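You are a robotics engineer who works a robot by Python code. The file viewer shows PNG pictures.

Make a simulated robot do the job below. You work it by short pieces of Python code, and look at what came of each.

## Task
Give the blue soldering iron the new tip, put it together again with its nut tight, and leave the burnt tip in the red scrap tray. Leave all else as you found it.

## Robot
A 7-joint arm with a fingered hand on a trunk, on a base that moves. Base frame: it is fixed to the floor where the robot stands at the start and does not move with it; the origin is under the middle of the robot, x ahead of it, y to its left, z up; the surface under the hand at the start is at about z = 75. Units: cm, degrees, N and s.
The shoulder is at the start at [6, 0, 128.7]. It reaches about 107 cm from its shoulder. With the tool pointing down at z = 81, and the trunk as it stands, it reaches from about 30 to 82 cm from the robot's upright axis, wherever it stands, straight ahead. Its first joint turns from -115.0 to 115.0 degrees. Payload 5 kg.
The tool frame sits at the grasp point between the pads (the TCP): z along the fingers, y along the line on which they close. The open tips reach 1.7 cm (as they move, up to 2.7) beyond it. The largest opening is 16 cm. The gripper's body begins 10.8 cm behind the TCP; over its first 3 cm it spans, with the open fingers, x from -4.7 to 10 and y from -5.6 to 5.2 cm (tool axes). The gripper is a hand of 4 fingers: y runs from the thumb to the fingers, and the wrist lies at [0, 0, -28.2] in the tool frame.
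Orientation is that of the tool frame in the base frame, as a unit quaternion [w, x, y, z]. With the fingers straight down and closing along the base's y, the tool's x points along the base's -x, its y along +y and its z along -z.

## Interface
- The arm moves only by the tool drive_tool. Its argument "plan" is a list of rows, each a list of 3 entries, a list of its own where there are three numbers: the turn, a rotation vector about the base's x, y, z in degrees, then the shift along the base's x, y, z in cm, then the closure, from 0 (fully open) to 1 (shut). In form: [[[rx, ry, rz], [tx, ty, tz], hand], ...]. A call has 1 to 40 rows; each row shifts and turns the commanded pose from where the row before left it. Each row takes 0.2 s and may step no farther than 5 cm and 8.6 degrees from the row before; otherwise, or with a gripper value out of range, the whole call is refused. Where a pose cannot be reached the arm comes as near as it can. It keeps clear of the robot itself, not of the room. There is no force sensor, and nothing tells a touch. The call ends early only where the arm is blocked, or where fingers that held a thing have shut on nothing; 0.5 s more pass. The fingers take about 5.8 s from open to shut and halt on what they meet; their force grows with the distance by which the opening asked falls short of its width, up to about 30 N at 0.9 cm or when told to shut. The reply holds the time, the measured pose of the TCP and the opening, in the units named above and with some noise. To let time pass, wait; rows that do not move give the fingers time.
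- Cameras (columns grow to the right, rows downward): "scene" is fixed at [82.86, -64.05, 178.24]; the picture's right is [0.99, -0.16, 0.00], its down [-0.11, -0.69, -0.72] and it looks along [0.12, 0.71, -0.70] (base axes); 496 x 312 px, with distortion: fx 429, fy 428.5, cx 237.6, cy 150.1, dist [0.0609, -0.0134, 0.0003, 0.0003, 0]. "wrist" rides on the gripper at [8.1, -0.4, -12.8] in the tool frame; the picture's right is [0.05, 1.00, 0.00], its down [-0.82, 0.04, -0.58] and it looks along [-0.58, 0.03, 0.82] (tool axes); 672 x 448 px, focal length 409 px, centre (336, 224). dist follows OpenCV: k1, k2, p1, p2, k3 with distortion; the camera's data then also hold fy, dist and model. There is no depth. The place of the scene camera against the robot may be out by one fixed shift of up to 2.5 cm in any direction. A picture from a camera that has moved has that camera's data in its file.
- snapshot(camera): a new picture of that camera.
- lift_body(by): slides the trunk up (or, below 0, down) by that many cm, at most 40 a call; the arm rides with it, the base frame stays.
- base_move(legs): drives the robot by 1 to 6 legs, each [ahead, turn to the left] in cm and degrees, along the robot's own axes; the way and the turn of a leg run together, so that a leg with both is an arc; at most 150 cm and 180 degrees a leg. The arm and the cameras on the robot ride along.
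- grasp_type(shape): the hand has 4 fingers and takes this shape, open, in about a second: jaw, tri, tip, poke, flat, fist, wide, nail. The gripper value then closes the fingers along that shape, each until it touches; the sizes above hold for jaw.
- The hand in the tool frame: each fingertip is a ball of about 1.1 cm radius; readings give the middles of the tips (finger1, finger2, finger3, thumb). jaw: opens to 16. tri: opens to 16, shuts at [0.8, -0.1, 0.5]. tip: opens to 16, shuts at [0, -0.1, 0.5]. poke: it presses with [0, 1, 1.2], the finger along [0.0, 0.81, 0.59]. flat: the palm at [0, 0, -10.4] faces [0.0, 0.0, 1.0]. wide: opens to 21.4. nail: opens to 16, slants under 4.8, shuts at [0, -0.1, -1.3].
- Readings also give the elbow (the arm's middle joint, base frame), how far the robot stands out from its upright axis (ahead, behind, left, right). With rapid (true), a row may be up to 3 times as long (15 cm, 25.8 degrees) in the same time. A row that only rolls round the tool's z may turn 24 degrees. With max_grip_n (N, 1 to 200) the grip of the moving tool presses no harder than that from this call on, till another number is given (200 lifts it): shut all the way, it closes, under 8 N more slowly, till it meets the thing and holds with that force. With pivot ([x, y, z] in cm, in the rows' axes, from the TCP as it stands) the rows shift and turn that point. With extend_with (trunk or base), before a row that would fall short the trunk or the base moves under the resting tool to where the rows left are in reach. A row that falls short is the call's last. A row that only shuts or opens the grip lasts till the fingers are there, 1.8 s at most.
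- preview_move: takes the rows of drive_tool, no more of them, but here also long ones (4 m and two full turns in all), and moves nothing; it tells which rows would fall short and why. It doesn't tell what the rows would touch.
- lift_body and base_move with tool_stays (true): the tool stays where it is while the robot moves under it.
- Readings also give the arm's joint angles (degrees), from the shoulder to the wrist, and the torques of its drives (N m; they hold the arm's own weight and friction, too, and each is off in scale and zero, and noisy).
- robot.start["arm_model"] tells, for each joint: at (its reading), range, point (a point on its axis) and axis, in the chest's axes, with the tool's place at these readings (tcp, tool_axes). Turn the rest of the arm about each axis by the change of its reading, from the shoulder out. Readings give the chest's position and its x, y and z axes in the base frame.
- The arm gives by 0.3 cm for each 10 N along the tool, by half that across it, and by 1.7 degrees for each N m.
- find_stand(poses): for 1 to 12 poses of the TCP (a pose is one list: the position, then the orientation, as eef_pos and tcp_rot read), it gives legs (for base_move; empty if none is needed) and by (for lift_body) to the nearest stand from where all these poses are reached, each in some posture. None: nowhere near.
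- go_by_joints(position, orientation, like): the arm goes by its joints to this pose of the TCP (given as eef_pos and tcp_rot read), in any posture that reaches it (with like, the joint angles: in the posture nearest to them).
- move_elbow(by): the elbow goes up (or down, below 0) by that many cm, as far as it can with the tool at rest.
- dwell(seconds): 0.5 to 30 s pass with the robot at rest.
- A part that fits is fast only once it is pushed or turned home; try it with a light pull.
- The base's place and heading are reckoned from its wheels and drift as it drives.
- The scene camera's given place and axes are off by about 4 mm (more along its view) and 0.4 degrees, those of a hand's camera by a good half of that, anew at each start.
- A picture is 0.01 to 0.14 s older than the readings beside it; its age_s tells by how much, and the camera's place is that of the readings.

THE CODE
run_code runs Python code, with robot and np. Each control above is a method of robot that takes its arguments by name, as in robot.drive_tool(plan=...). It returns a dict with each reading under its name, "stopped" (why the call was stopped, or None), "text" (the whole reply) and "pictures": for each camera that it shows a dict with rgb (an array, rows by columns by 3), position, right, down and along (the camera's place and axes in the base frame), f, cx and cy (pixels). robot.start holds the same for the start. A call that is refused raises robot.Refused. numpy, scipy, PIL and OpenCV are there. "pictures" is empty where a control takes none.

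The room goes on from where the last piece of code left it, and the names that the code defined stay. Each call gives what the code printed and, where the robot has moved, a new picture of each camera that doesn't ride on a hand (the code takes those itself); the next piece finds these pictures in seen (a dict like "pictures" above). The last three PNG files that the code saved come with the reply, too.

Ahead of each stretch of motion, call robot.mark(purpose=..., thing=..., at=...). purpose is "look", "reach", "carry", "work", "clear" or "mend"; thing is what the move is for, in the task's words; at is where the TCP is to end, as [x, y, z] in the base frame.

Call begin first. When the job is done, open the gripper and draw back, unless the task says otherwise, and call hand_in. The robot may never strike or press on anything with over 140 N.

Request:
begin()

```text
The code runs in /workdir/runs/start0.
time_s: 0.0
eef_pos: [38.82, -33.82, 101.4]
tcp_rot: [0.0, 0.0, 1.0, -0.001]
opening: 16.01
shape: jaw
fingertips: [[2.99, 9.04, 0.7], [0.03, 9.0, 0.75], [-3.01, 8.96, 0.75], [-0.03, -9.21, 0.36]]
joint angles: [50.1, 29.5, 5.0, 117.6, -14.3, 38.4, -142.0]
joint torques: [1.29, -20.6, -0.15, -6.25, 0.19, -0.06, -0.04]
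elbow: [20.77, -17.16, 160.45]
trunk travel left (down, up): [-89.6, 9.4]
robot x, y, heading: [0.09, -0.1, 0.1]
stands out: [45.5, 30.2, 34.5, 44.6]
chest position: [0.0, -0.06, 128.77]
chest axes: [[1.0, 0.0, 0.0], [0.0, 1.0, 0.0001], [0.0, -0.0001, 1.0]]
at 0 s; pictures: scene
```

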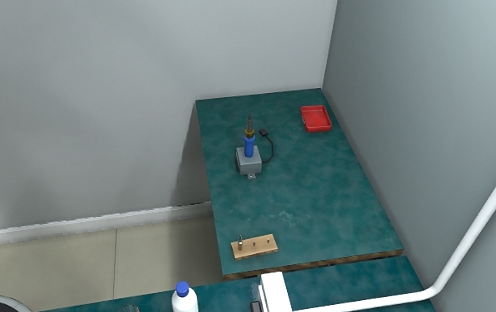

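```python
import numpy as np, cv2
from PIL import Image
s=robot.start
for k,v in s.items():
    if k!='pictures': print(k, v)
for k,p in s['pictures'].items():
    print(k,{a:b for a,b in p.items() if a!='rgb'})
r=robot.snapshot(camera='wrist')
print(r['text'])
p=r['pictures']['wrist']; print({a:b for a,b in p.items() if a!='rgb'})
Image.fromarray(p['rgb']).save('w.png')
Image.fromarray(s['pictures']['scene']['rgb']).resize((1488,936),Image.LANCZOS).save('s.png')
```

```text
stopped None
text time_s: 0.0
eef_pos: [38.82, -33.82, 101.4]
tcp_rot: [0.0, 0.0, 1.0, -0.001]
opening: 16.01
shape: jaw
fingertips: [[2.99, 9.04, 0.7], [0.03, 9.0, 0.75], [-3.01, 8.96, 0.75], [-0.03, -9.21, 0.36]]
joint angles: [50.1, 29.5, 5.0, 117.6, -14.3, 38.4, -142.0]
joint torques: [1.29, -20.6, -0.15, -6.25, 0.19, -0.06, -0.04]
elbow: [20.77, -17.16, 160.45]
trunk travel left (down, up): [-89.6, 9.4]
robot x, y, heading: [0.09, -0.1, 0.1]
stands out: [45.5, 30.2, 34.5, 44.6]
chest position: [0.0, -0.06, 128.77]
chest axes: [[1.0, 0.0, 0.0], [0.0, 1.0, 0.0001], [0.0, -0.0001, 1.0]]
time_s 0.0
eef_pos [38.82, -33.82, 101.4]
tcp_rot [0.0, 0.0, 1.0, -0.001]
opening 16.01
shape jaw
fingertips [[2.99, 9.04, 0.7], [0.03, 9.0, 0.75], [-3.01, 8.96, 0.75], [-0.03, -9.21, 0.36]]
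joint angles [50.1, 29.5, 5.0, 117.6, -14.3, 38.4, -142.0]
joint torques [1.29, -20.6, -0.15, -6.25, 0.19, -0.06, -0.04]
elbow [20.77, -17.16, 160.45]
trunk travel left (down, up) [-89.6, 9.4]
robot x, y, heading [0.09, -0.1, 0.1]
stands out [45.5, 30.2, 34.5, 44.6]
chest position [0.0, -0.06, 128.77]
chest axes [[1.0, 0.0, 0.0], [0.0, 1.0, 0.0001], [0.0, -0.0001, 1.0]]
arm_model {'at': [50.11, 29.48, 4.97, 117.63, -14.28, 38.35, -141.95], 'range': [[-112.0, 112.0], [-18.0, 155.0], [-147.0, 147.0], [2.0, 147.0], [-164.0, 164.0], [-164.0, 164.0], [-172.0, 172.0]], 'point': [[6.0, 0.01, -9.99], [6.0, 0.01, 0.01], [9.66, -4.37, 10.11], [20.67, -17.01, 31.75], [28.01, -24.05, 23.36], [38.84, -33.81, 0.95], [38.85, -33.81, -6.05]], 'axis': [[0.0, -0.0001, -1.0], [0.7673, 0.6413, 0.0], [0.3156, -0.3776, 0.8705], [0.7161, 0.6967, 0.0426], [0.4052, -0.3653, -0.8381], [0.6822, 0.5339, -0.4996], [0.0006, 0.0003, -1.0]], 'slides': [False, False, False, False, False, False, False], 'tcp': [38.86, -33.8, -27.22], 'tool_axes': [[-1.0, 0.0, -0.0006], [0.0, 1.0, 0.0003], [0.0006, 0.0003, -1.0]]}
scene {'position': array([ 82.86, -64.05, 178.24]), 'right': array([ 0.9865, -0.1636,  0.    ]), 'down': array([-0.1138, -0.6859, -0.7187]), 'along': array([ 0.1176,  0.709 , -0.6953]), 'f': 429.0, 'cx': 237.6, 'cy': 150.1, 'fy': 428.5, 'dist': array([ 0.0609, -0.0134,  0.0003,  0.0003,  0.    ]), 'model': 'radial', 'age_s': 0.043}
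wrist {'position': array([ 30.68, -34.02, 114.17]), 'right': array([-5.090e-02,  9.987e-01, -8.000e-04]), 'down': array([0.8142, 0.042 , 0.5791]), 'along': array([ 0.5783,  0.0289, -0.8153]), 'f': 408.6, 'cx': 336.0, 'cy': 224.0, 'age_s': 0.046}
taken
{'position': array([ 30.68, -34.02, 114.17]), 'right': array([-5.090e-02,  9.987e-01, -8.000e-04]), 'down': array([0.8142, 0.042 , 0.5791]), 'along': array([ 0.5783,  0.0289, -0.8153]), 'f': 408.6, 'cx': 336.0, 'cy': 224.0, 'age_s': 0.046}
at 0 s; pictures: w.png, s.png
```

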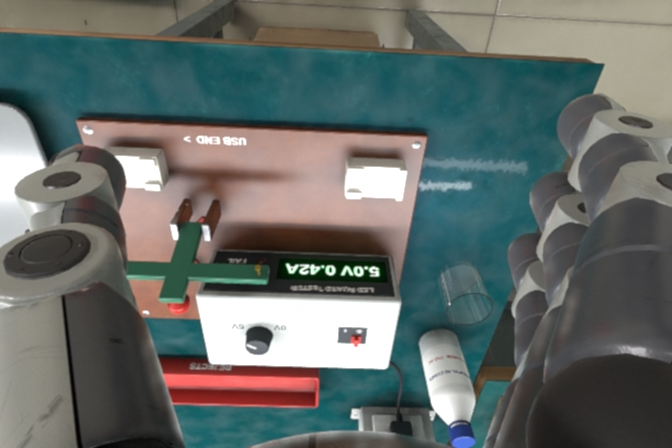

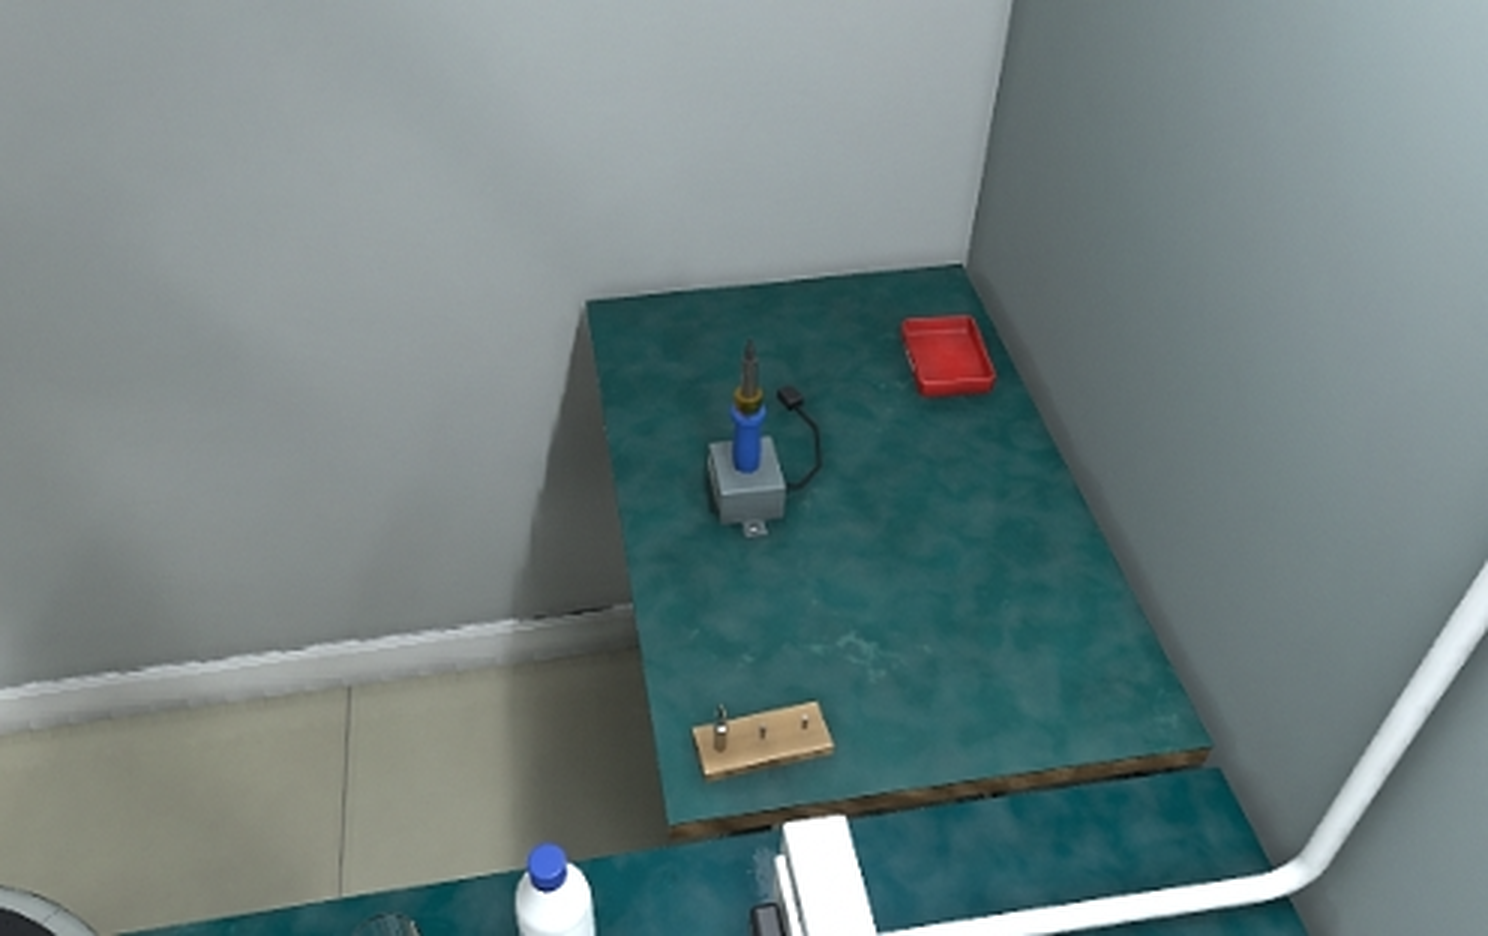

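```python
def ray(p,u,v):
    if 'dist' in p:
        K=np.array([[p['f'],0,p['cx']],[0,p.get('fy',p['f']),p['cy']],[0,0,1]])
        x,y=cv2.undistortPoints(np.array([[[u,v]]],float),K,np.array(p['dist']))[0,0]
    else:
        x=(u-p['cx'])/p['f']; y=(v-p['cy'])/p['f']
    d=np.array(p['along'])+x*np.array(p['right'])+y*np.array(p['down'])
    return np.array(p['position'],float), d/np.linalg.norm(d)
def onz(p,u,v,z):
    o,d=ray(p,u,v); return o+d*(z-o[2])/d[2]
def proj(p,P):
    q=np.array(P,float)-p['position']
    x,y,z=q@p['right'],q@p['down'],q@p['along']
    x/=z;y/=z
    if 'dist' in p:
        k1,k2,p1,p2,k3=p['dist']; r2=x*x+y*y
        k=1+k1*r2+k2*r2*r2+k3*r2**3
        x,y=x*k+2*p1*x*y+p2*(r2+2*x*x), y*k+p1*(r2+2*y*y)+2*p2*x*y
    return np.array([p['cx']+p['f']*x,p['cy']+p.get('fy',p['f'])*y])
np.set_printoptions(precision=2,suppress=True)
sc=s['pictures']['scene']
for n,(u,v) in dict(c1=(587,301),c2=(963,265),c3=(1212,746),c4=(670,825),tab=(754,529),board=(762,745),tray=(950,365),plug=(790,398),b2=(1220,770),b2l=(130,932)).items():
    print(n,onz(sc,u/3,v/3,75))
print('floor',onz(sc,0,722/3,0),onz(sc,630/3,640/3,0))
w=p
for u,v in [(603,64),(0,32),(480,370)]: print(onz(w,u,v,75))
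ims=[robot.snapshot(camera='scene')['pictures']['scene']['rgb'].astype(float) for i in range(12)]
m=np.mean(ims,0).astype(np.uint8); scene0=m
Image.fromarray(m[100:190,215:295]).resize((960,1080),Image.BICUBIC).save('a.png')
Image.fromarray(m[220:275,220:290]).resize((1120,880),Image.BICUBIC).save('b.png')
```

```text
c1 [88.68 71.69 75.  ]
c2 [139.54  71.24  75.  ]
c3 [139.35  -5.08  75.  ]
c4 [88.79 -5.15 75.  ]
tab [102.72  28.37  75.  ]
board [98.38  1.54 75.  ]
tray [131.71  51.4   75.  ]
plug [110.97  48.65  75.  ]
b2 [138.94  -7.57  75.  ]
b2l [43.82 -7.08 75.  ]
floor [-10.52  74.38   0.  ] [91.19 73.54  0.  ]
[39.18 -9.03 75.  ]
[ 39.24 -63.29  75.  ]
[85.46 -8.54 75.  ]
at 0 s; pictures: a.png, b.png
```

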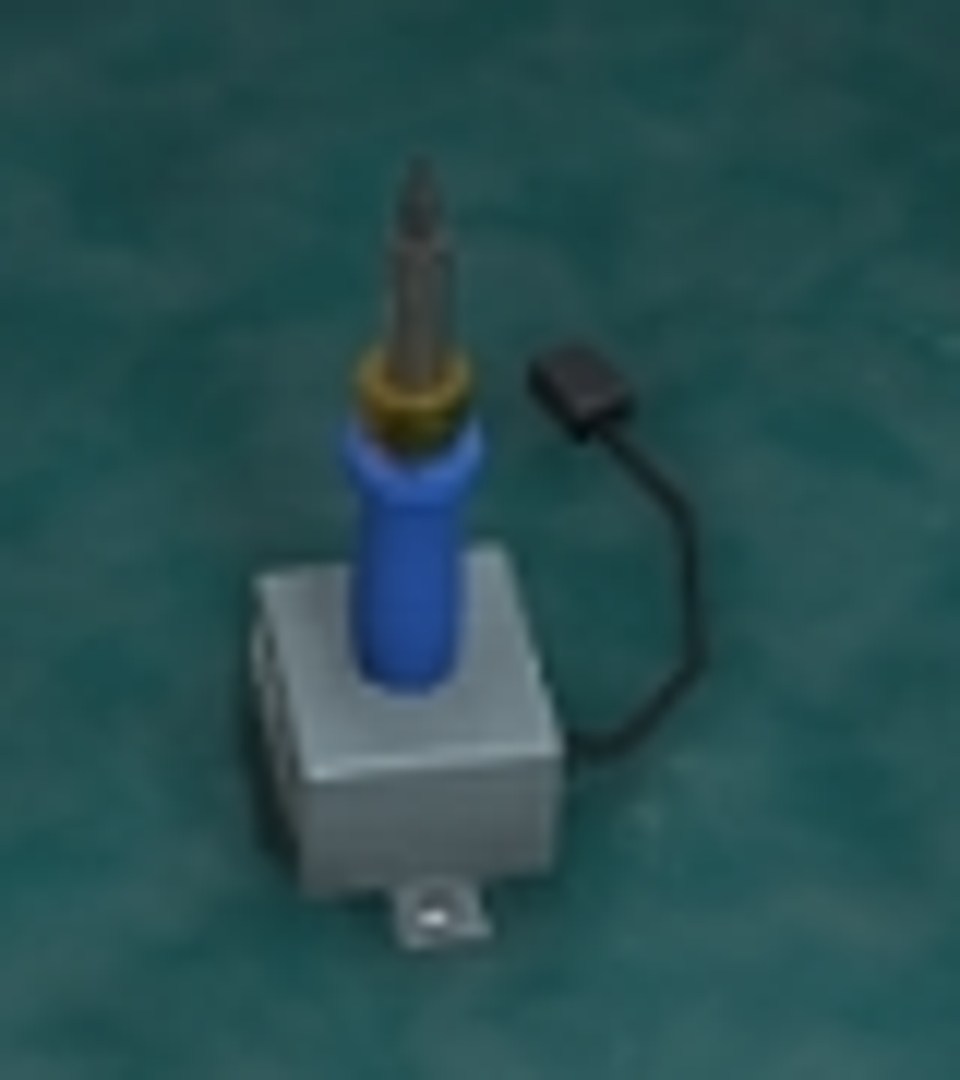

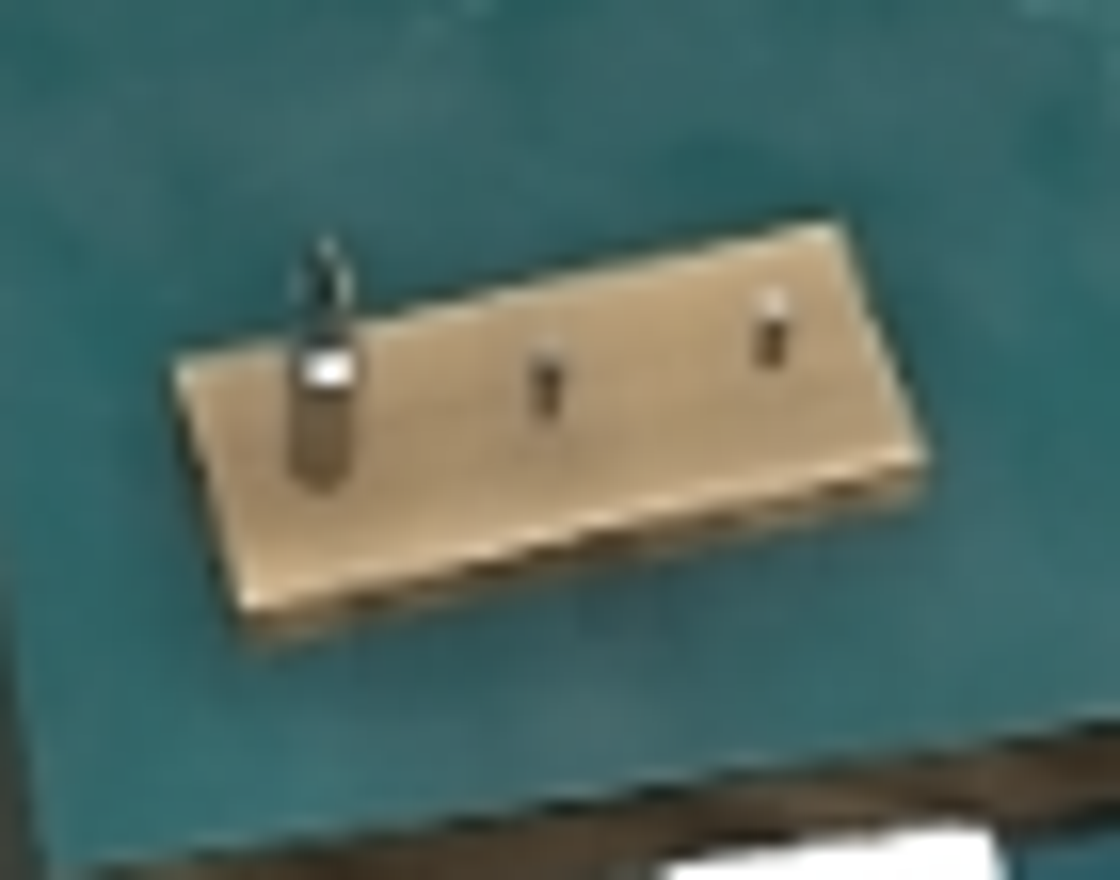

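```python
def tri(obs):
    A=np.zeros((3,3));b=np.zeros(3)
    for o,d in obs:
        M=np.eye(3)-np.outer(d,d);A+=M;b+=M@o
    X=np.linalg.solve(A,b)
    return X,[round(float(np.linalg.norm((np.eye(3)-np.outer(d,d))@(X-o))),2) for o,d in obs]
print('bottle cap',tri([ray(w,462,440),ray(sc,182,286)]))
A=lambda u,v:(215+(u+.5)/12-.5,100+(v+.5)/12-.5)
B=lambda u,v:(220+(u+.5)/16-.5,220+(v+.5)/16-.5)
def zat(p,u,v,xy):
    o,d=ray(p,u,v); t=(np.array(xy)-o[:2])@d[:2]/(d[:2]@d[:2]); return o+t*d
bl=onz(sc,*A(305,900),75); br=onz(sc,*A(555,870),75); print(bl,br)
t=zat(sc,*A(308,778),bl[:2]); print(t)
cs=[onz(sc,*A(*q),t[2]) for q in [(308,778),(560,745),(500,545),(255,575)]]; print(np.array(cs)); c=np.mean(cs,0); print(c)
for n,q in dict(tip=(422,155),sleevetop=(420,245),nuttop=(415,375),nutbot=(414,420),flange=(414,445)).items(): print(n,zat(sc,*A(*q),c[:2]))
for q in [(320,465),(545,410),(770,360)]: print(onz(sc,*B(*q),76.2))
print(zat(sc,*B(325,240),onz(sc,*B(320,465),76.2)[:2]))
for z in (10,20,30,40,100): print(z,[onz(sc,u/3,v/3,z) for u,v in [(0,886),(55,900),(98,934)]])
print('white box',[onz(sc,u/3,v/3,z) for z in (85,95) for u,v in [(785,822),(846,816)]])
qd=[0,0,1,0]
print(robot.find_stand(poses=[[103.5,35,92]+qd,[103.5,35,108]+qd,[94,1,80]+qd,[102,2,79]+qd,[131,51,80]+qd]))
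print(robot.find_stand(poses=[[103.5,35,92]+qd,[103.5,35,108]+qd,[94,1,80]+qd,[102,2,79]+qd]))
```

```text
bottle cap (array([ 78.61, -15.87,  90.  ]), [0.91, 0.91])
[99.2  29.75 75.  ] [106.14  29.74  75.  ]
[99.26 29.74 79.78]
[[ 99.26  29.74  79.78]
 [106.12  29.85  79.78]
 [106.05  37.77  79.78]
 [ 99.13  37.69  79.78]]
[102.64  33.77  79.78]
tip [102.74  33.75  97.38]
sleevetop [102.75  33.74  94.47]
nuttop [102.7   33.75  90.09]
nutbot [102.71  33.75  88.53]
flange [102.72  33.75  87.65]
[94.24  1.35 76.2 ]
[98.28  1.8  76.2 ]
[102.35   2.16  76.2 ]
[94.31  1.34 82.83]
10 [array([ 0.91, 38.74, 10.  ]), array([ 8.61, 35.28, 10.  ]), array([15.15, 29.26, 10.  ])]
20 [array([ 5.78, 32.63, 20.  ]), array([13.02, 29.37, 20.  ]), array([19.17, 23.72, 20.  ])]
30 [array([10.65, 26.52, 30.  ]), array([17.43, 23.47, 30.  ]), array([23.2 , 18.17, 30.  ])]
40 [array([15.52, 20.41, 40.  ]), array([21.85, 17.57, 40.  ]), array([27.22, 12.62, 40.  ])]
100 [array([ 44.75, -16.25, 100.  ]), array([ 48.33, -17.86, 100.  ]), array([ 51.37, -20.65, 100.  ])]
white box [array([ 97.32, -12.09,  85.  ]), array([102.25, -12.36,  85.  ]), array([ 95.77, -17.67,  95.  ]), array([100.17, -17.9 ,  95.  ])]
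{'stopped': None, 'text': 'legs: [[0.0, 24.0], [73.87, 0.0], [0.0, -24.0]]\nby: -10.0', 'legs': [[0.0, 24.0], [73.87, 0.0], [0.0, -24.0]], 'by': -10.0, 'pictures': {}}
{'stopped': None, 'text': 'legs: [[0.0, 31.0], [43.73, 0.0], [0.0, -31.0]]\nby: -10.0', 'legs': [[0.0, 31.0], [43.73, 0.0], [0.0, -31.0]], 'by': -10.0, 'pictures': {}}
at 0 s; pictures: scene
```

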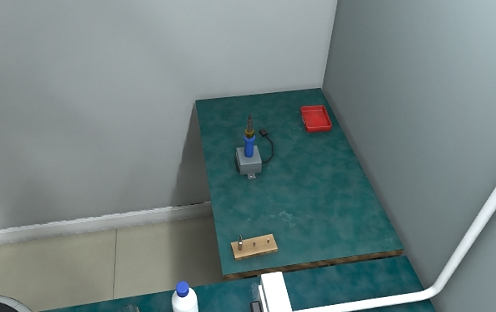

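```python
robot.mark(purpose="reach",thing="nut of the blue soldering iron",at=[102.7,33,104])
r=robot.base_move(legs=[[0,65],[12,0],[35*np.radians(65),-65]])
print(r['text'])
shots={}
def snap(name,n=6,cam='wrist'):
    ps=[robot.snapshot(camera=cam)['pictures'][cam] for i in range(n)]
    p=dict(ps[-1]); p['rgb']=np.mean([q['rgb'].astype(float) for q in ps],0).round().astype(np.uint8)
    for k in ('position','right','down','along'):
        p[k]=np.mean([q[k] for q in ps],0)
    shots[name]=p
    return p
def save(p,fn,box=None,k=2):
    im=p['rgb']
    if box: im=im[box[1]:box[3],box[0]:box[2]]
    Image.fromarray(im).resize((im.shape[1]*k,im.shape[0]*k),Image.BICUBIC).save(fn)
p=snap('w1'); save(p,'w.png')
```

```text
time_s: 6.9
eef_pos: [76.75, -0.31, 101.38]
tcp_rot: [0.0, -0.007, 1.0, 0.001]
opening: 16.01
shape: jaw
fingertips: [[3.03, 8.93, 0.65], [-0.04, 9.0, 0.63], [-3.0, 9.0, 0.61], [-0.03, -9.21, 0.36]]
joint angles: [50.1, 29.6, 5.0, 117.6, -14.3, 38.4, -141.9]
joint torques: [0.66, -20.97, 0.0, -6.4, -0.01, -0.28, 0.02]
elbow: [58.37, 15.82, 160.2]
trunk travel left (down, up): [-89.6, 9.4]
robot x, y, heading: [37.55, 32.92, 0.8]
stands out: [45.6, 30.2, 34.5, 44.6]
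chest position: [37.35, 32.96, 128.7]
chest axes: [[0.9999, 0.0134, -0.0002], [-0.0134, 0.9999, 0.0001], [0.0002, -0.0001, 1.0]]
cut short: leg 3
at 7 s; pictures: scene, w.png
```

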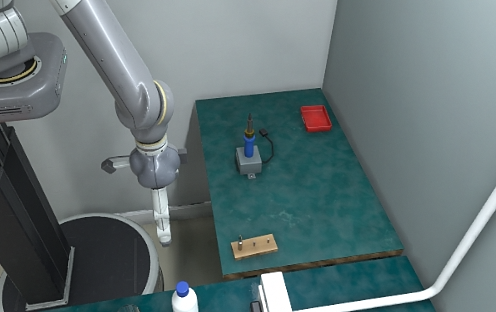

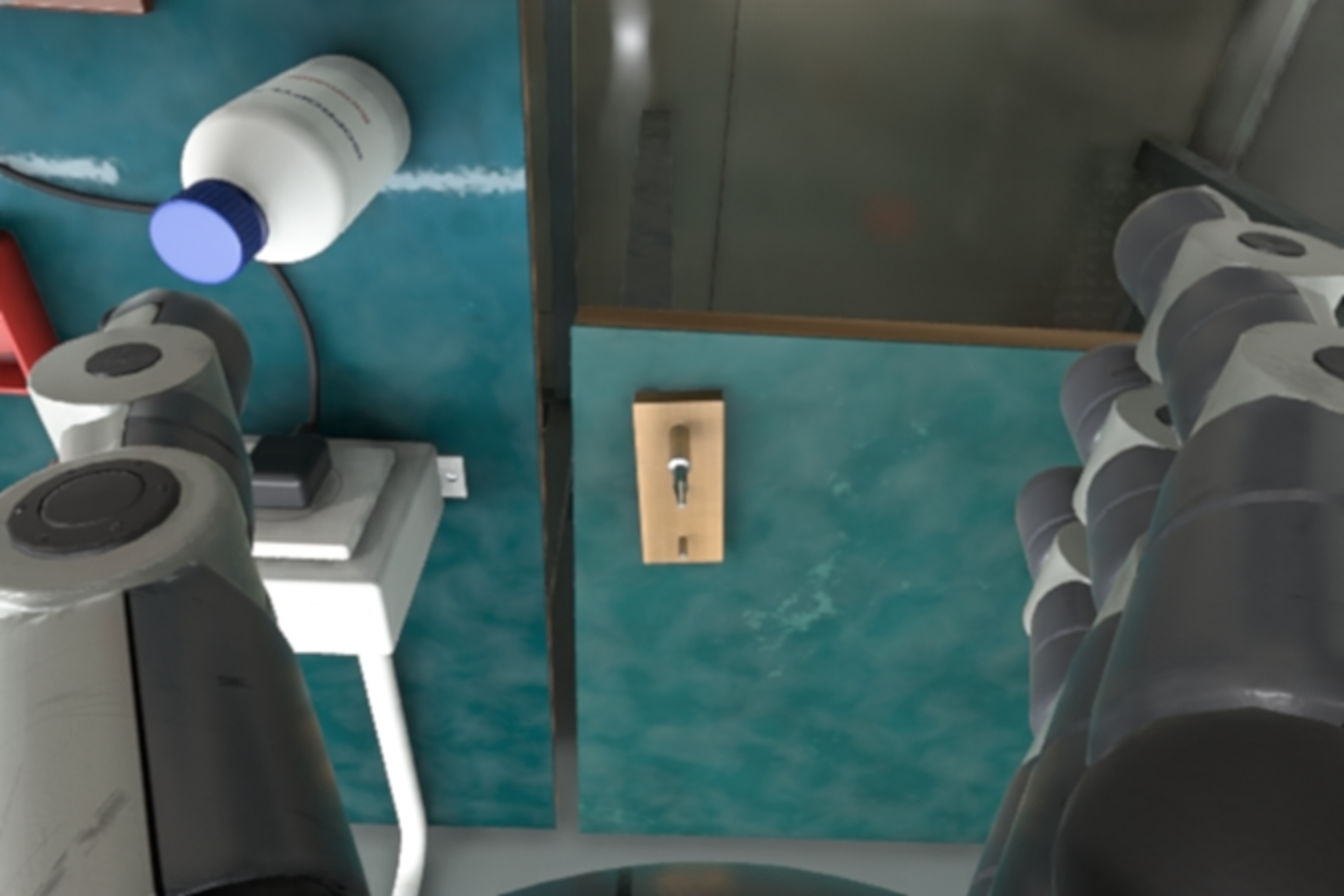

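```python
print(r['stopped'], [k for k in r])
p=shots['w1']
for n,(u,v,z) in dict(c4=(572,326,75),edge=(1080,351,75),c3=(580,831,75),bench=(525,180,75),bench2=(553,826,75),tipb=(680,433,76.2),wallfoot=(1200,120,0),leg=(1143,140,0)).items(): print(n,onz(p,u/2,v/2,z))
q=snap('s1',cam='scene'); save(q,'s.png',k=3)
print(proj(q,r['eef_pos'])*3)
for z in (25,28,30): print([onz(q,u,v,z) for u,v in [(100,212),(159,262),(145,228)]])
```

```text
None ['stopped', 'text', 'time_s', 'eef_pos', 'tcp_rot', 'opening', 'shape', 'fingertips', 'joint angles', 'joint torques', 'elbow', 'trunk travel left (down, up)', 'robot x, y, heading', 'stands out', 'chest position', 'chest axes', 'cut short', 'pictures']
c4 [88.67 -4.67 75.  ]
edge [88.44 22.78 75.  ]
c3 [137.87  -4.29  75.  ]
bench [81.09 -6.86 75.  ]
bench2 [137.21  -6.64  75.  ]
tipb [94.35  1.46 76.2 ]
wallfoot [91.29 71.49  0.  ]
leg [94.3  64.92  0.  ]
[495.95 611.01]
[array([41.99, 63.15, 25.  ]), array([66.94, 33.39, 25.  ]), array([61.52, 51.07, 25.  ])]
[array([42.79, 60.66, 28.  ]), array([67.25, 31.48, 28.  ]), array([61.93, 48.81, 28.  ])]
[array([43.32, 59.  , 30.  ]), array([67.46, 30.21, 30.  ]), array([62.21, 47.31, 30.  ])]
at 7 s; pictures: s.png
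```

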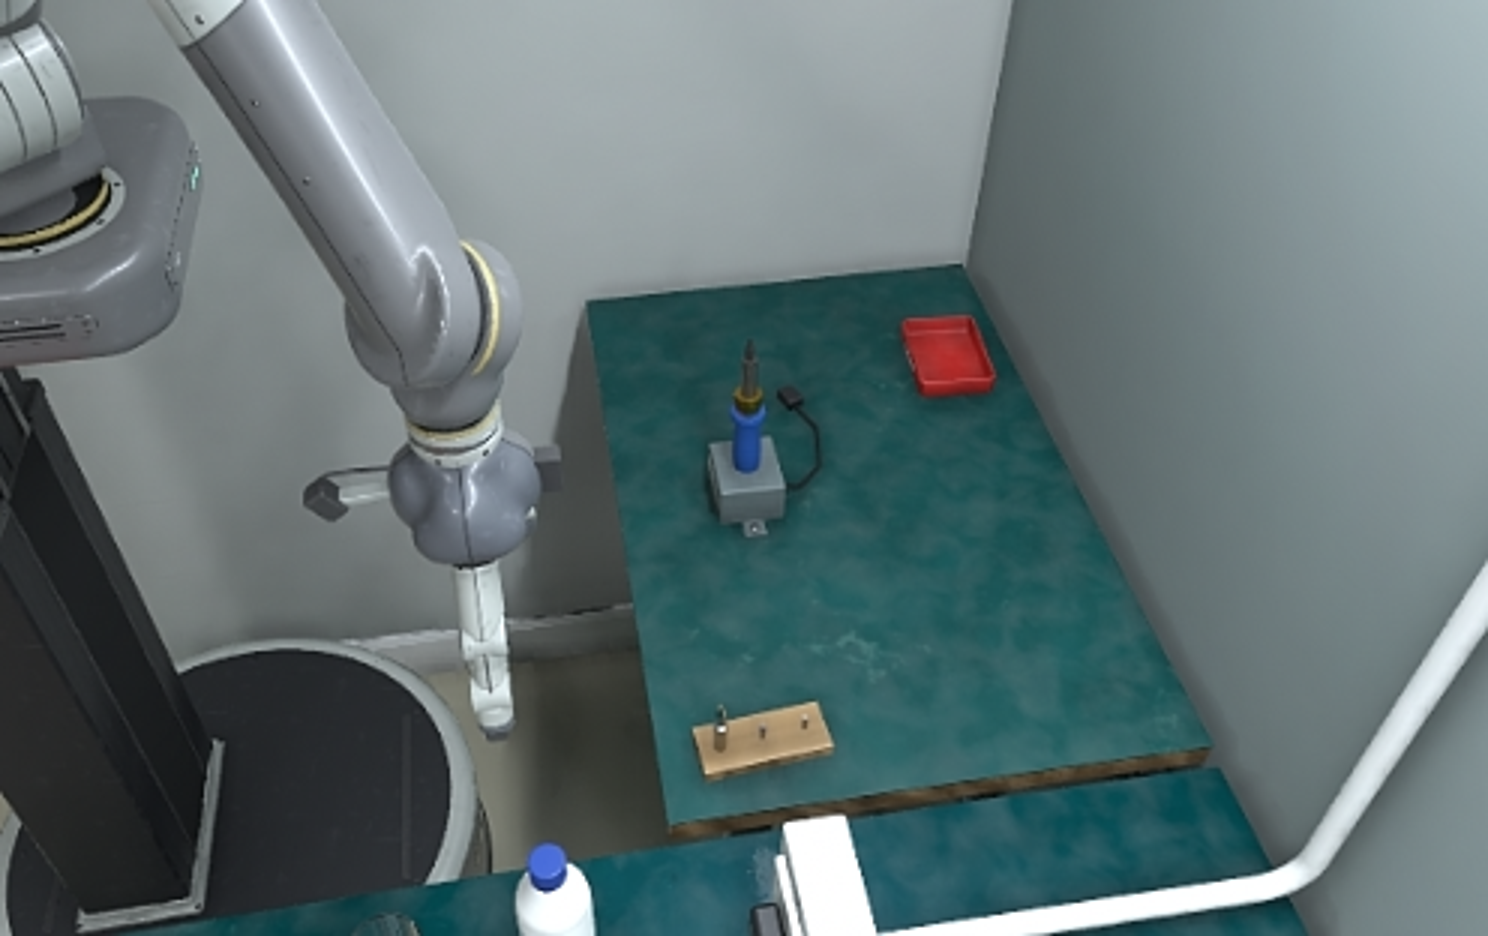

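```python
r=robot.base_move(legs=[[17,0]])
print(r['text'])
p=snap('w2'); save(p,'w.png')
```

```text
time_s: 8.6
eef_pos: [94.01, 0.01, 101.31]
tcp_rot: [0.0, -0.008, 1.0, 0.0]
opening: 16.01
shape: jaw
fingertips: [[3.03, 8.93, 0.65], [-0.04, 9.0, 0.63], [-3.0, 9.0, 0.61], [-0.03, -9.21, 0.36]]
joint angles: [50.1, 29.5, 5.0, 117.6, -14.3, 38.3, -141.8]
joint torques: [1.2, -20.63, 0.14, -6.55, -0.09, 0.01, 0.04]
elbow: [75.48, 16.85, 160.41]
trunk travel left (down, up): [-89.6, 9.4]
robot x, y, heading: [54.8, 33.01, 1.2]
stands out: [45.7, 30.2, 34.5, 44.6]
chest position: [54.63, 33.13, 128.67]
chest axes: [[0.9999, 0.0162, -0.0009], [-0.0162, 0.9999, 0.0001], [0.0009, -0.0001, 1.0]]
at 9 s; pictures: scene, w.png
```

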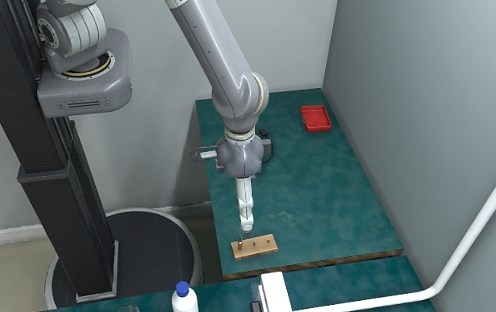

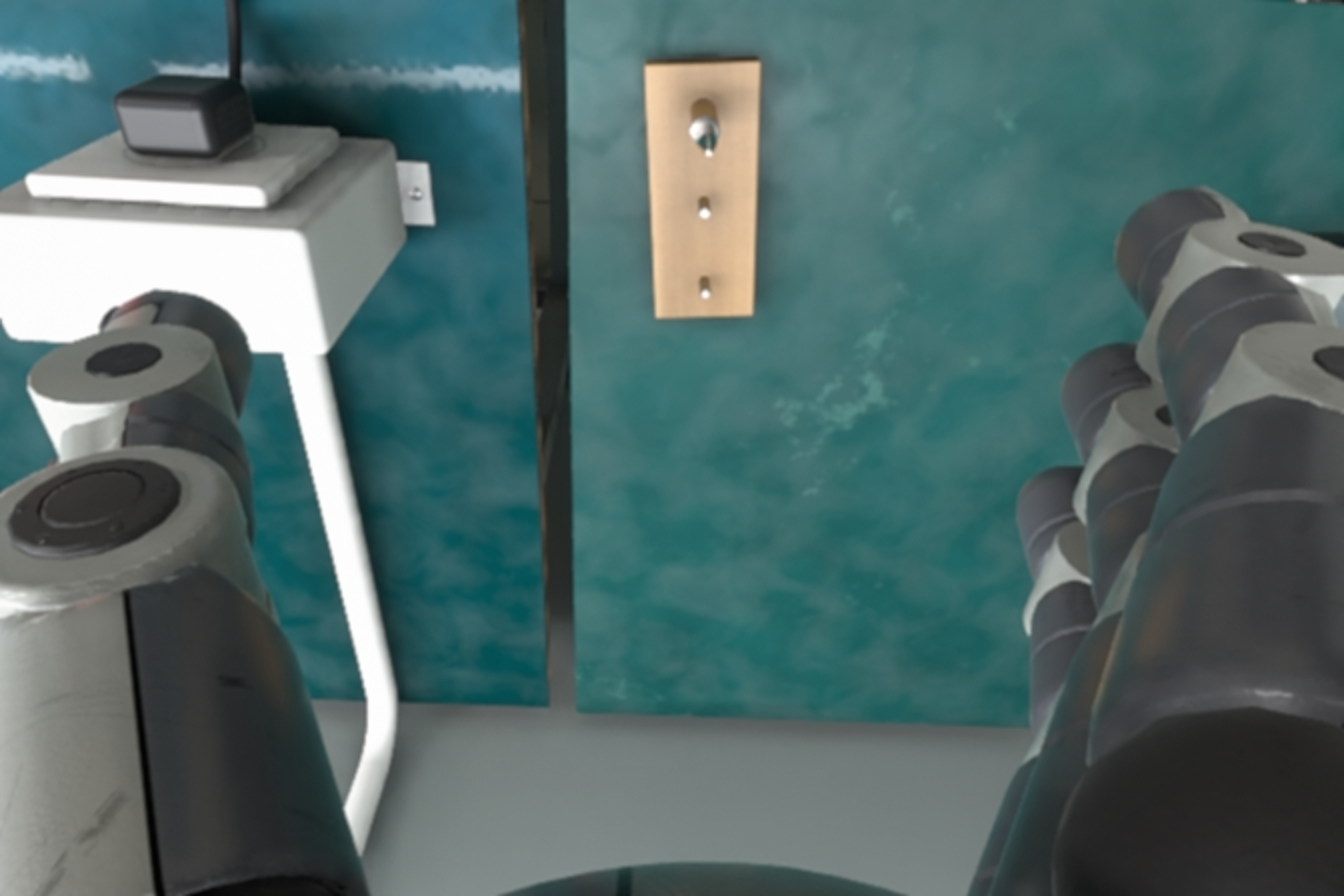

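```python
ps=[robot.snapshot(camera='wrist') for i in range(4)]
print([k for k in ps[0]])
np.set_printoptions(precision=3,suppress=True)
for x in ps:
    x=x['pictures']['wrist']; print(x['position'],x['along'],x['rgb'][100,100])
save(shots['w1'],'a.png',(300,185,380,290),10)
save(shots['w2'],'b.png',(310,20,400,170),7)
```

```text
['stopped', 'text', 'taken', 'pictures']
[ 85.94  -0.44 114.07] [ 0.576  0.043 -0.817] [255 255 255]
[ 85.94  -0.44 114.07] [ 0.576  0.043 -0.817] [255 255 255]
[ 85.94  -0.44 114.07] [ 0.576  0.043 -0.817] [255 255 255]
[ 85.94  -0.44 114.07] [ 0.576  0.043 -0.817] [255 255 255]
at 9 s; pictures: a.png, b.png
```

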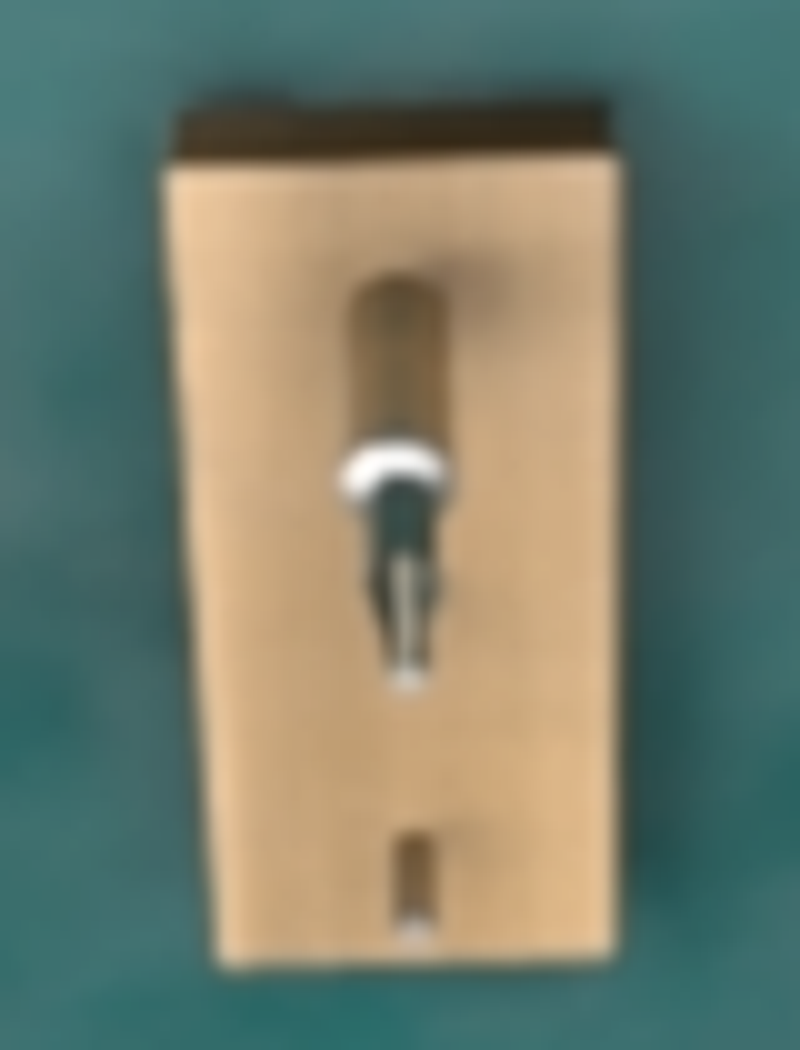

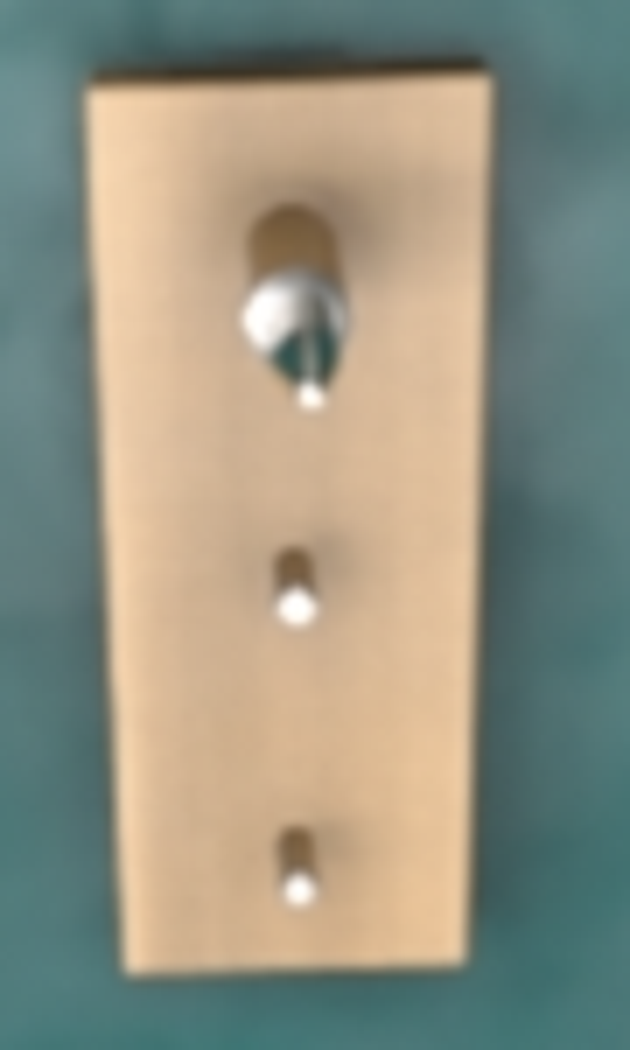

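```python
np.set_printoptions(precision=2,suppress=True)
def px(box,k,u,v): return (box[0]+(u+.5)/k-.5, box[1]+(v+.5)/k-.5)
a=lambda u,v: ray(shots['w1'],*px((300,185),10,u,v))
b=lambda u,v: ray(shots['w2'],*px((310,20),7,u,v))
for n,(q1,q2) in dict(tiptop=((408,682),(311,397)),shoulder=((395,480),(294,320)),bot=((398,315),(292,246)),peg3=((414,930),(299,890)),c1=((165,165),(86,87)),c2=((622,155),(493,73)),c3=((616,960),(467,963)),c4=((219,968),(125,974))).items():
    print(n,tri([a(*q1),b(*q2)]))
from scipy.spatial.transform import Rotation as Rot
am=s['arm_model']
def fk(q):
    R=np.eye(3);t=np.zeros(3); pts=[]
    for i in range(7):
        ax=np.array(am['axis'][i]);pt=np.array(am['point'][i]);ax=ax/np.linalg.norm(ax)
        pts.append(R@pt+t)
        Ri=Rot.from_rotvec(ax*np.radians(q[i]-am['at'][i])).as_matrix()
        t=R@(pt-Ri@pt)+t;R=R@Ri
    return R@np.array(am['tcp'])+t,R@np.array(am['tool_axes']).T,pts
def quatR(q): return Rot.from_quat([q[1],q[2],q[3],q[0]]).as_matrix()
def Rquat(R):
    q=Rot.from_matrix(R).as_quat(); return [q[3],q[0],q[1],q[2]]
def fkw(r):
    P,R,pts=fk(r['joint angles']);C=np.array(r['chest axes']).T
    return C@P+np.array(r['chest position']),C@R
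print(fkw(r),r['eef_pos'])
R=quatR(r['tcp_rot']);p=shots['w2']
print(R.T@(p['position']-r['eef_pos']),R.T@p['right'],R.T@p['down'],R.T@p['along'])
print(robot.preview_move(plan=[[[0,0,0],[8.7,33.8,2],0]])['text'])
for a_ in (-90,90,180,-180):
    print(a_,robot.preview_move(plan=[[[0,0,0],[8.7,33.8,2],0],[[0,0,0],[0,0,-13],0],[[0,0,a_],[0,0,0],0]])['text'])
```

```text
tiptop (array([94.52,  1.52, 82.41]), [0.07, 0.07])
shoulder (array([94.6 ,  1.44, 78.91]), [0.09, 0.09])
bot (array([94.42,  1.49, 76.02]), [0.1, 0.1])
peg3 (array([102.55,   2.27,  77.33]), [0.13, 0.13])
c1 (array([92.83, -1.21, 75.62]), [0.1, 0.1])
c2 (array([92.29,  3.8 , 75.78]), [0.07, 0.07])
c3 (array([104.11,   4.94,  76.02]), [0.11, 0.11])
c4 (array([104.74,  -0.05,  75.82]), [0.14, 0.14])
(array([ 94.06,  -0.04, 101.41]), array([[-1.  , -0.01,  0.  ],
       [-0.01,  1.  , -0.  ],
       [-0.  , -0.  , -1.  ]])) [94.01, 0.01, 101.31]
[  8.08  -0.32 -12.76] [ 0.06  1.   -0.  ] [-0.82  0.04 -0.58] [-0.58  0.03  0.82]
every row is in reach
fingertips at the last pose, as now bent (base frame): [[99.6, 42.8, 102.8], [102.6, 42.8, 102.8], [105.6, 42.9, 102.8], [102.9, 24.6, 103.0]]
-90 every row is in reach
fingertips at the last pose, as now bent (base frame): [[111.7, 37.0, 89.8], [111.7, 34.0, 89.8], [111.8, 31.0, 89.8], [93.5, 33.7, 90.0]]
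90 every row is in reach
fingertips at the last pose, as now bent (base frame): [[93.8, 30.7, 89.8], [93.7, 33.7, 89.8], [93.7, 36.7, 89.8], [111.9, 34.0, 90.0]]
180 would fall short: row 3 (row 3: joint 7 at its end (1 is at the shoulder); short by 0.0 cm and 48.0 degrees; another posture of the arm reaches the last pose; with extend_with the robot looks for a place from which the rows are in reach)
fingertips at the last pose, as now bent (base frame): [[105.9, 24.9, 89.8], [102.9, 24.8, 89.8], [99.9, 24.8, 89.8], [102.6, 43.0, 90.0]]
-180 every row is in reach
fingertips at the last pose, as now bent (base frame): [[105.9, 24.9, 89.8], [102.9, 24.8, 89.8], [99.9, 24.8, 89.8], [102.6, 43.0, 90.0]]
at 9 s; pictures: scene
```

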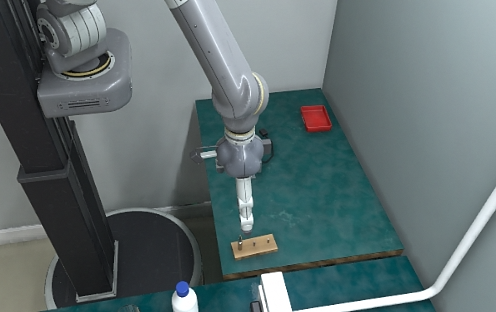

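```python
R0=np.diag([-1.,1,-1])
def Rz(a): return Rot.from_euler('z',a,degrees=True).as_matrix()
st=dict(P=np.array([94.02,0.0,101.37]),psi=0.9,g=0.0)
log=[]
def show(r):
    R=quatR(r['tcp_rot']); e=Rot.from_matrix(R@(Rz(st['psi'])@R0).T).as_rotvec(degrees=True)
    print('t',r['time_s'],'pos',r['eef_pos'],'err',np.array(r['eef_pos'])-st['P'],'roterr',e,'open',r['opening'],'stopped',r['stopped'])
    print('  tips',r['fingertips'],'\n  q',r['joint angles'],'tau',r['joint torques'])
    extra=[k for k in r if k not in ('stopped','text','time_s','eef_pos','tcp_rot','opening','shape','fingertips','joint angles','joint torques','elbow','trunk travel left (down, up)','robot x, y, heading','stands out','chest position','chest axes','pictures')]
    for k in extra: print('  !!',k,r[k])
def rows_to(way):
    P,psi,g=st['P'].copy(),st['psi'],st['g'];rows=[]
    for wp in way:
        P1=np.array(wp.get('P',P),float)+np.array(wp.get('d',[0,0,0]));psi1=wp.get('psi',psi);g1=wp.get('g',g)
        D=np.linalg.norm(P1-P)
        n=max(wp.get('n',1),int(np.ceil(D/wp.get('v',3.0)-1e-9)),int(np.ceil(abs(psi1-psi)/wp.get('w',8.4)-1e-9)))
        for i in range(n):
            rows.append([[0,0,float((psi1-psi)/n)],[float(x) for x in (P1-P)/n],float(np.clip(g+(g1-g)*(i+1)/n,0,1))])
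        P,psi,g=P1,psi1,g1
    return rows,P,psi,g
def go(*way,**kw):
    global r
    rows,P,psi,g=rows_to(way)
    r=robot.drive_tool(plan=rows,**kw)
    st.update(P=P,psi=psi,g=g); log.append((dict(st),{k:v for k,v in r.items() if k!='pictures'})); show(r)
    return r
def shot(name,n=6):
    p=snap(name,n); p['r']={k:v for k,v in r.items() if k!='pictures'}; p['st']=dict(st); return p
shots['w2']['r']={k:v for k,v in r.items() if k!='pictures'}; shots['w2']['st']=dict(st)
G=lambda o:1-o/16
robot.mark(purpose="reach",thing="nut of the blue soldering iron",at=[102.8,33.9,89.8])
r=robot.grasp_type(shape='tip'); show(r); shot('w2b')
go(dict(P=[97,11,102],psi=-100,g=G(12)))
print(list(r['pictures']))
save(shot('w3'),'w.png')
```

```text
t 9.5 pos [93.91, 0.03, 101.37] err [-0.11  0.03  0.  ] roterr [0.   0.   0.02] open 16.01 stopped None
  tips [[2.96, 12.39, -1.4], [-0.04, 9.0, 0.63], [-2.97, 12.37, -1.4], [0.01, -9.29, 0.39]] 
  q [50.1, 29.5, 5.0, 117.6, -14.3, 38.3, -141.9] tau [1.2, -20.8, 0.42, -6.18, 0.08, -0.1, -0.04]
t 12.6 pos [97.0, 11.1, 102.02] err [0.   0.1  0.02] roterr [ 0.01  0.16 -0.14] open 11.78 stopped None
  tips [[3.02, 12.19, -1.19], [0.02, 6.97, 0.7], [-3.06, 11.79, -0.91], [0.05, -7.13, 0.37]] 
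  q [15.6, 25.5, -18.6, 125.7, 6.3, 35.9, -44.1] tau [1.08, -18.85, -1.45, -6.07, -0.02, -0.19, -0.07]
  !! joints allow a turn about the tool's z of [310.0, -180.0]
[]
at 13 s; pictures: scene, w.png
```

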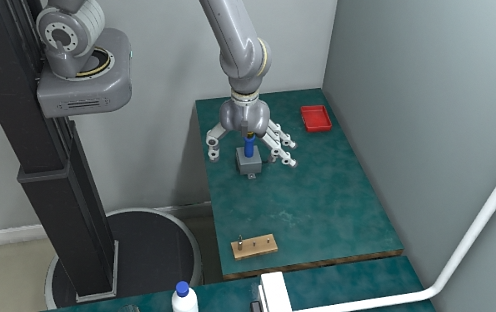

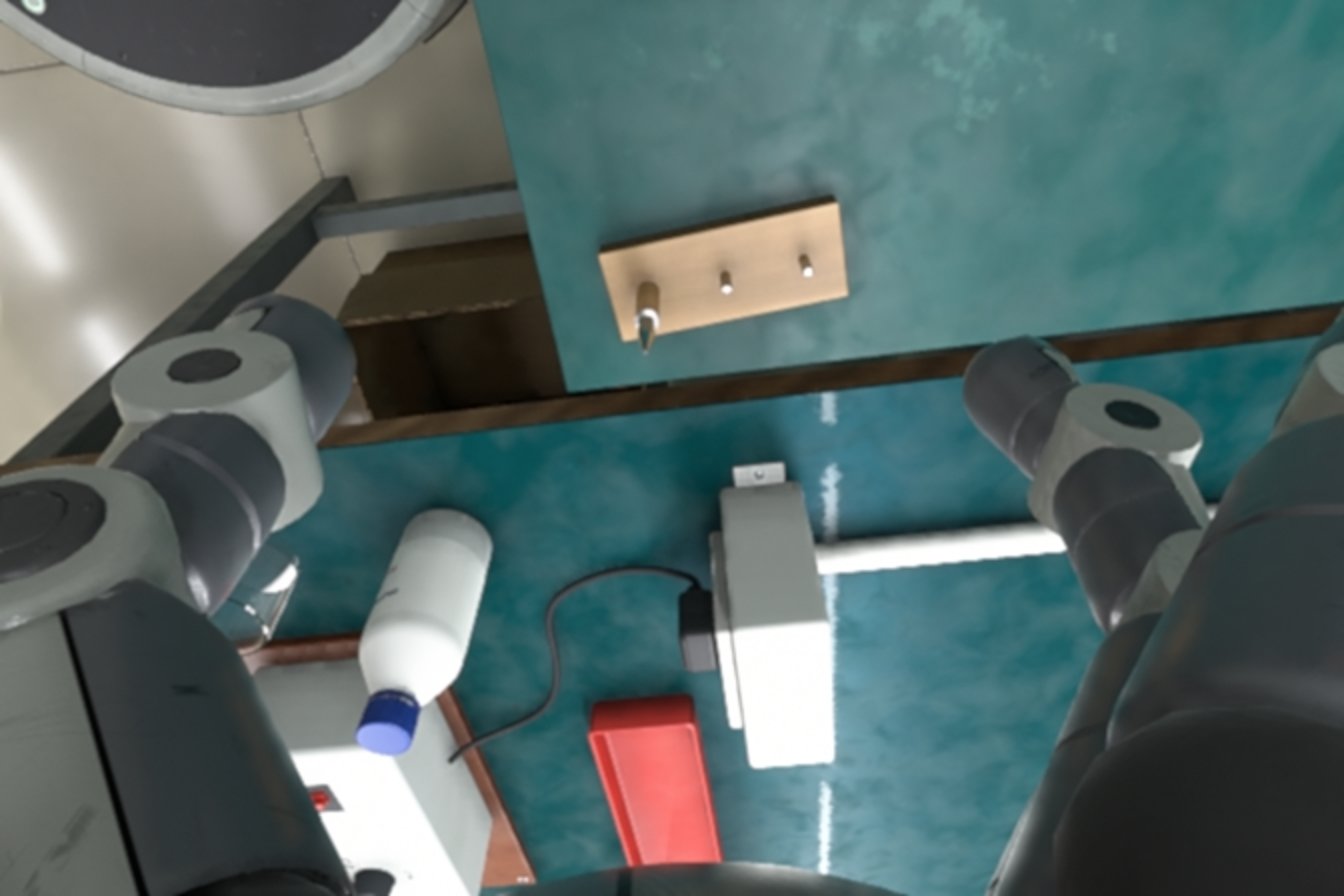

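```python
go(dict(P=[100.3,23.5,102],psi=-245,g=G(8)))
save(shot('w4'),'w.png')
```

```text
t 16.7 pos [100.28, 23.57, 102.11] err [-0.02  0.07  0.11] roterr [ 0.06  0.1  -0.35] open 8.03 stopped None
  tips [[3.03, 12.19, -1.27], [0.02, 5.05, 0.61], [-2.96, 12.4, -1.47], [-0.01, -5.26, 0.32]] 
  q [-34.3, 36.7, -56.3, 128.7, 37.5, 47.2, 86.1] tau [0.95, -16.07, -5.45, -5.27, -0.11, -0.28, 0.03]
  !! joints allow a turn about the tool's z of [140.0, -350.0]
at 17 s; pictures: scene, w.png
```

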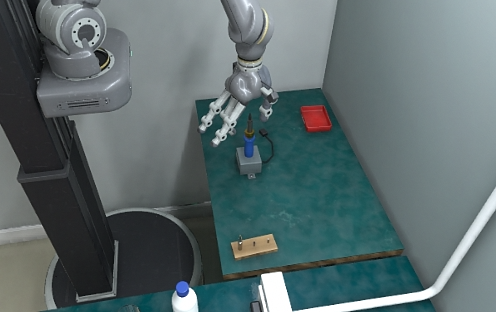

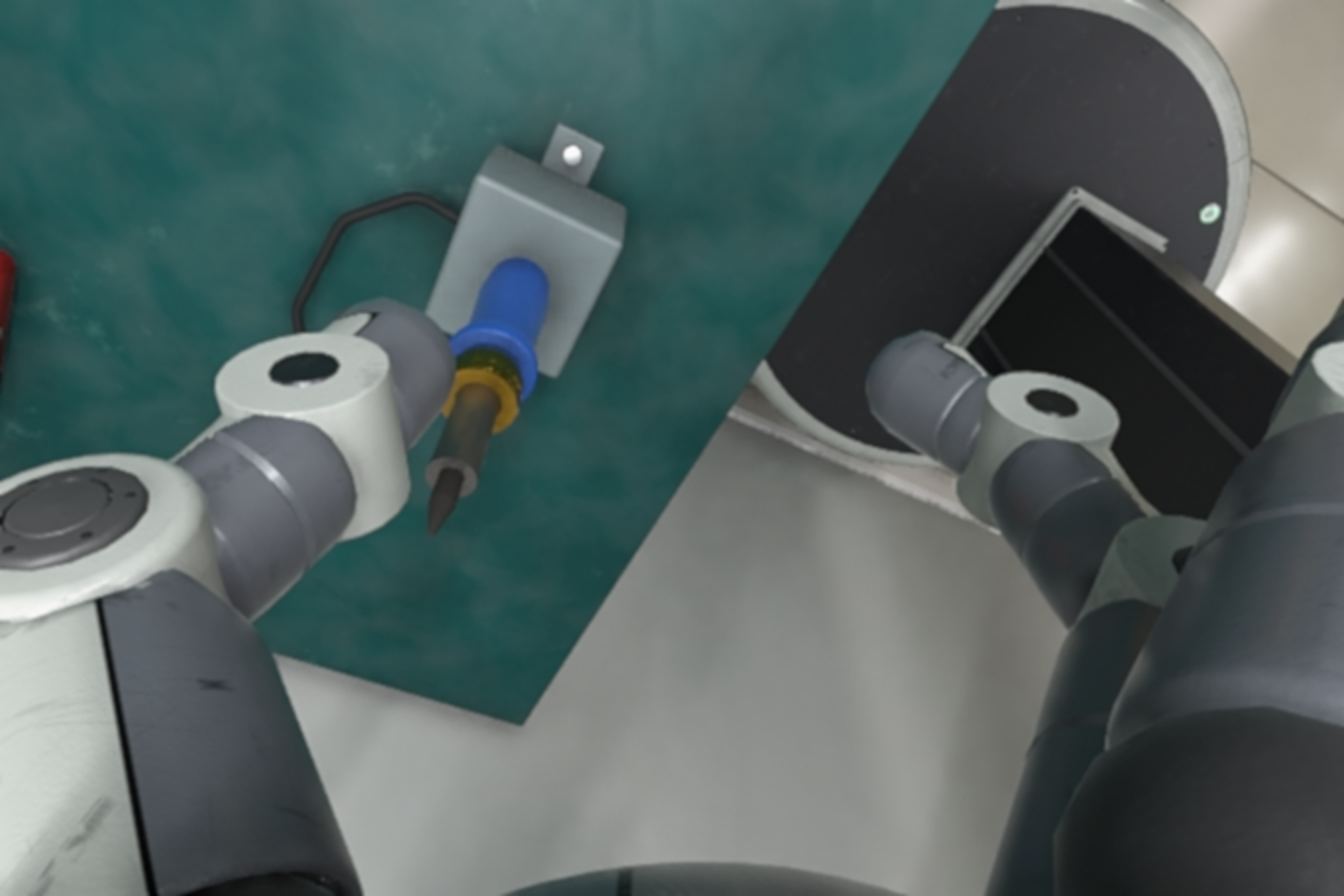

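```python
print(r['elbow'])
save(shots['w4'],'a.png',(195,120,295,275),8)
save(shots['w3'],'b.png',(290,90,435,185),9)
```

```text
[82.93, 44.97, 158.45]
at 17 s; pictures: a.png, b.png
```

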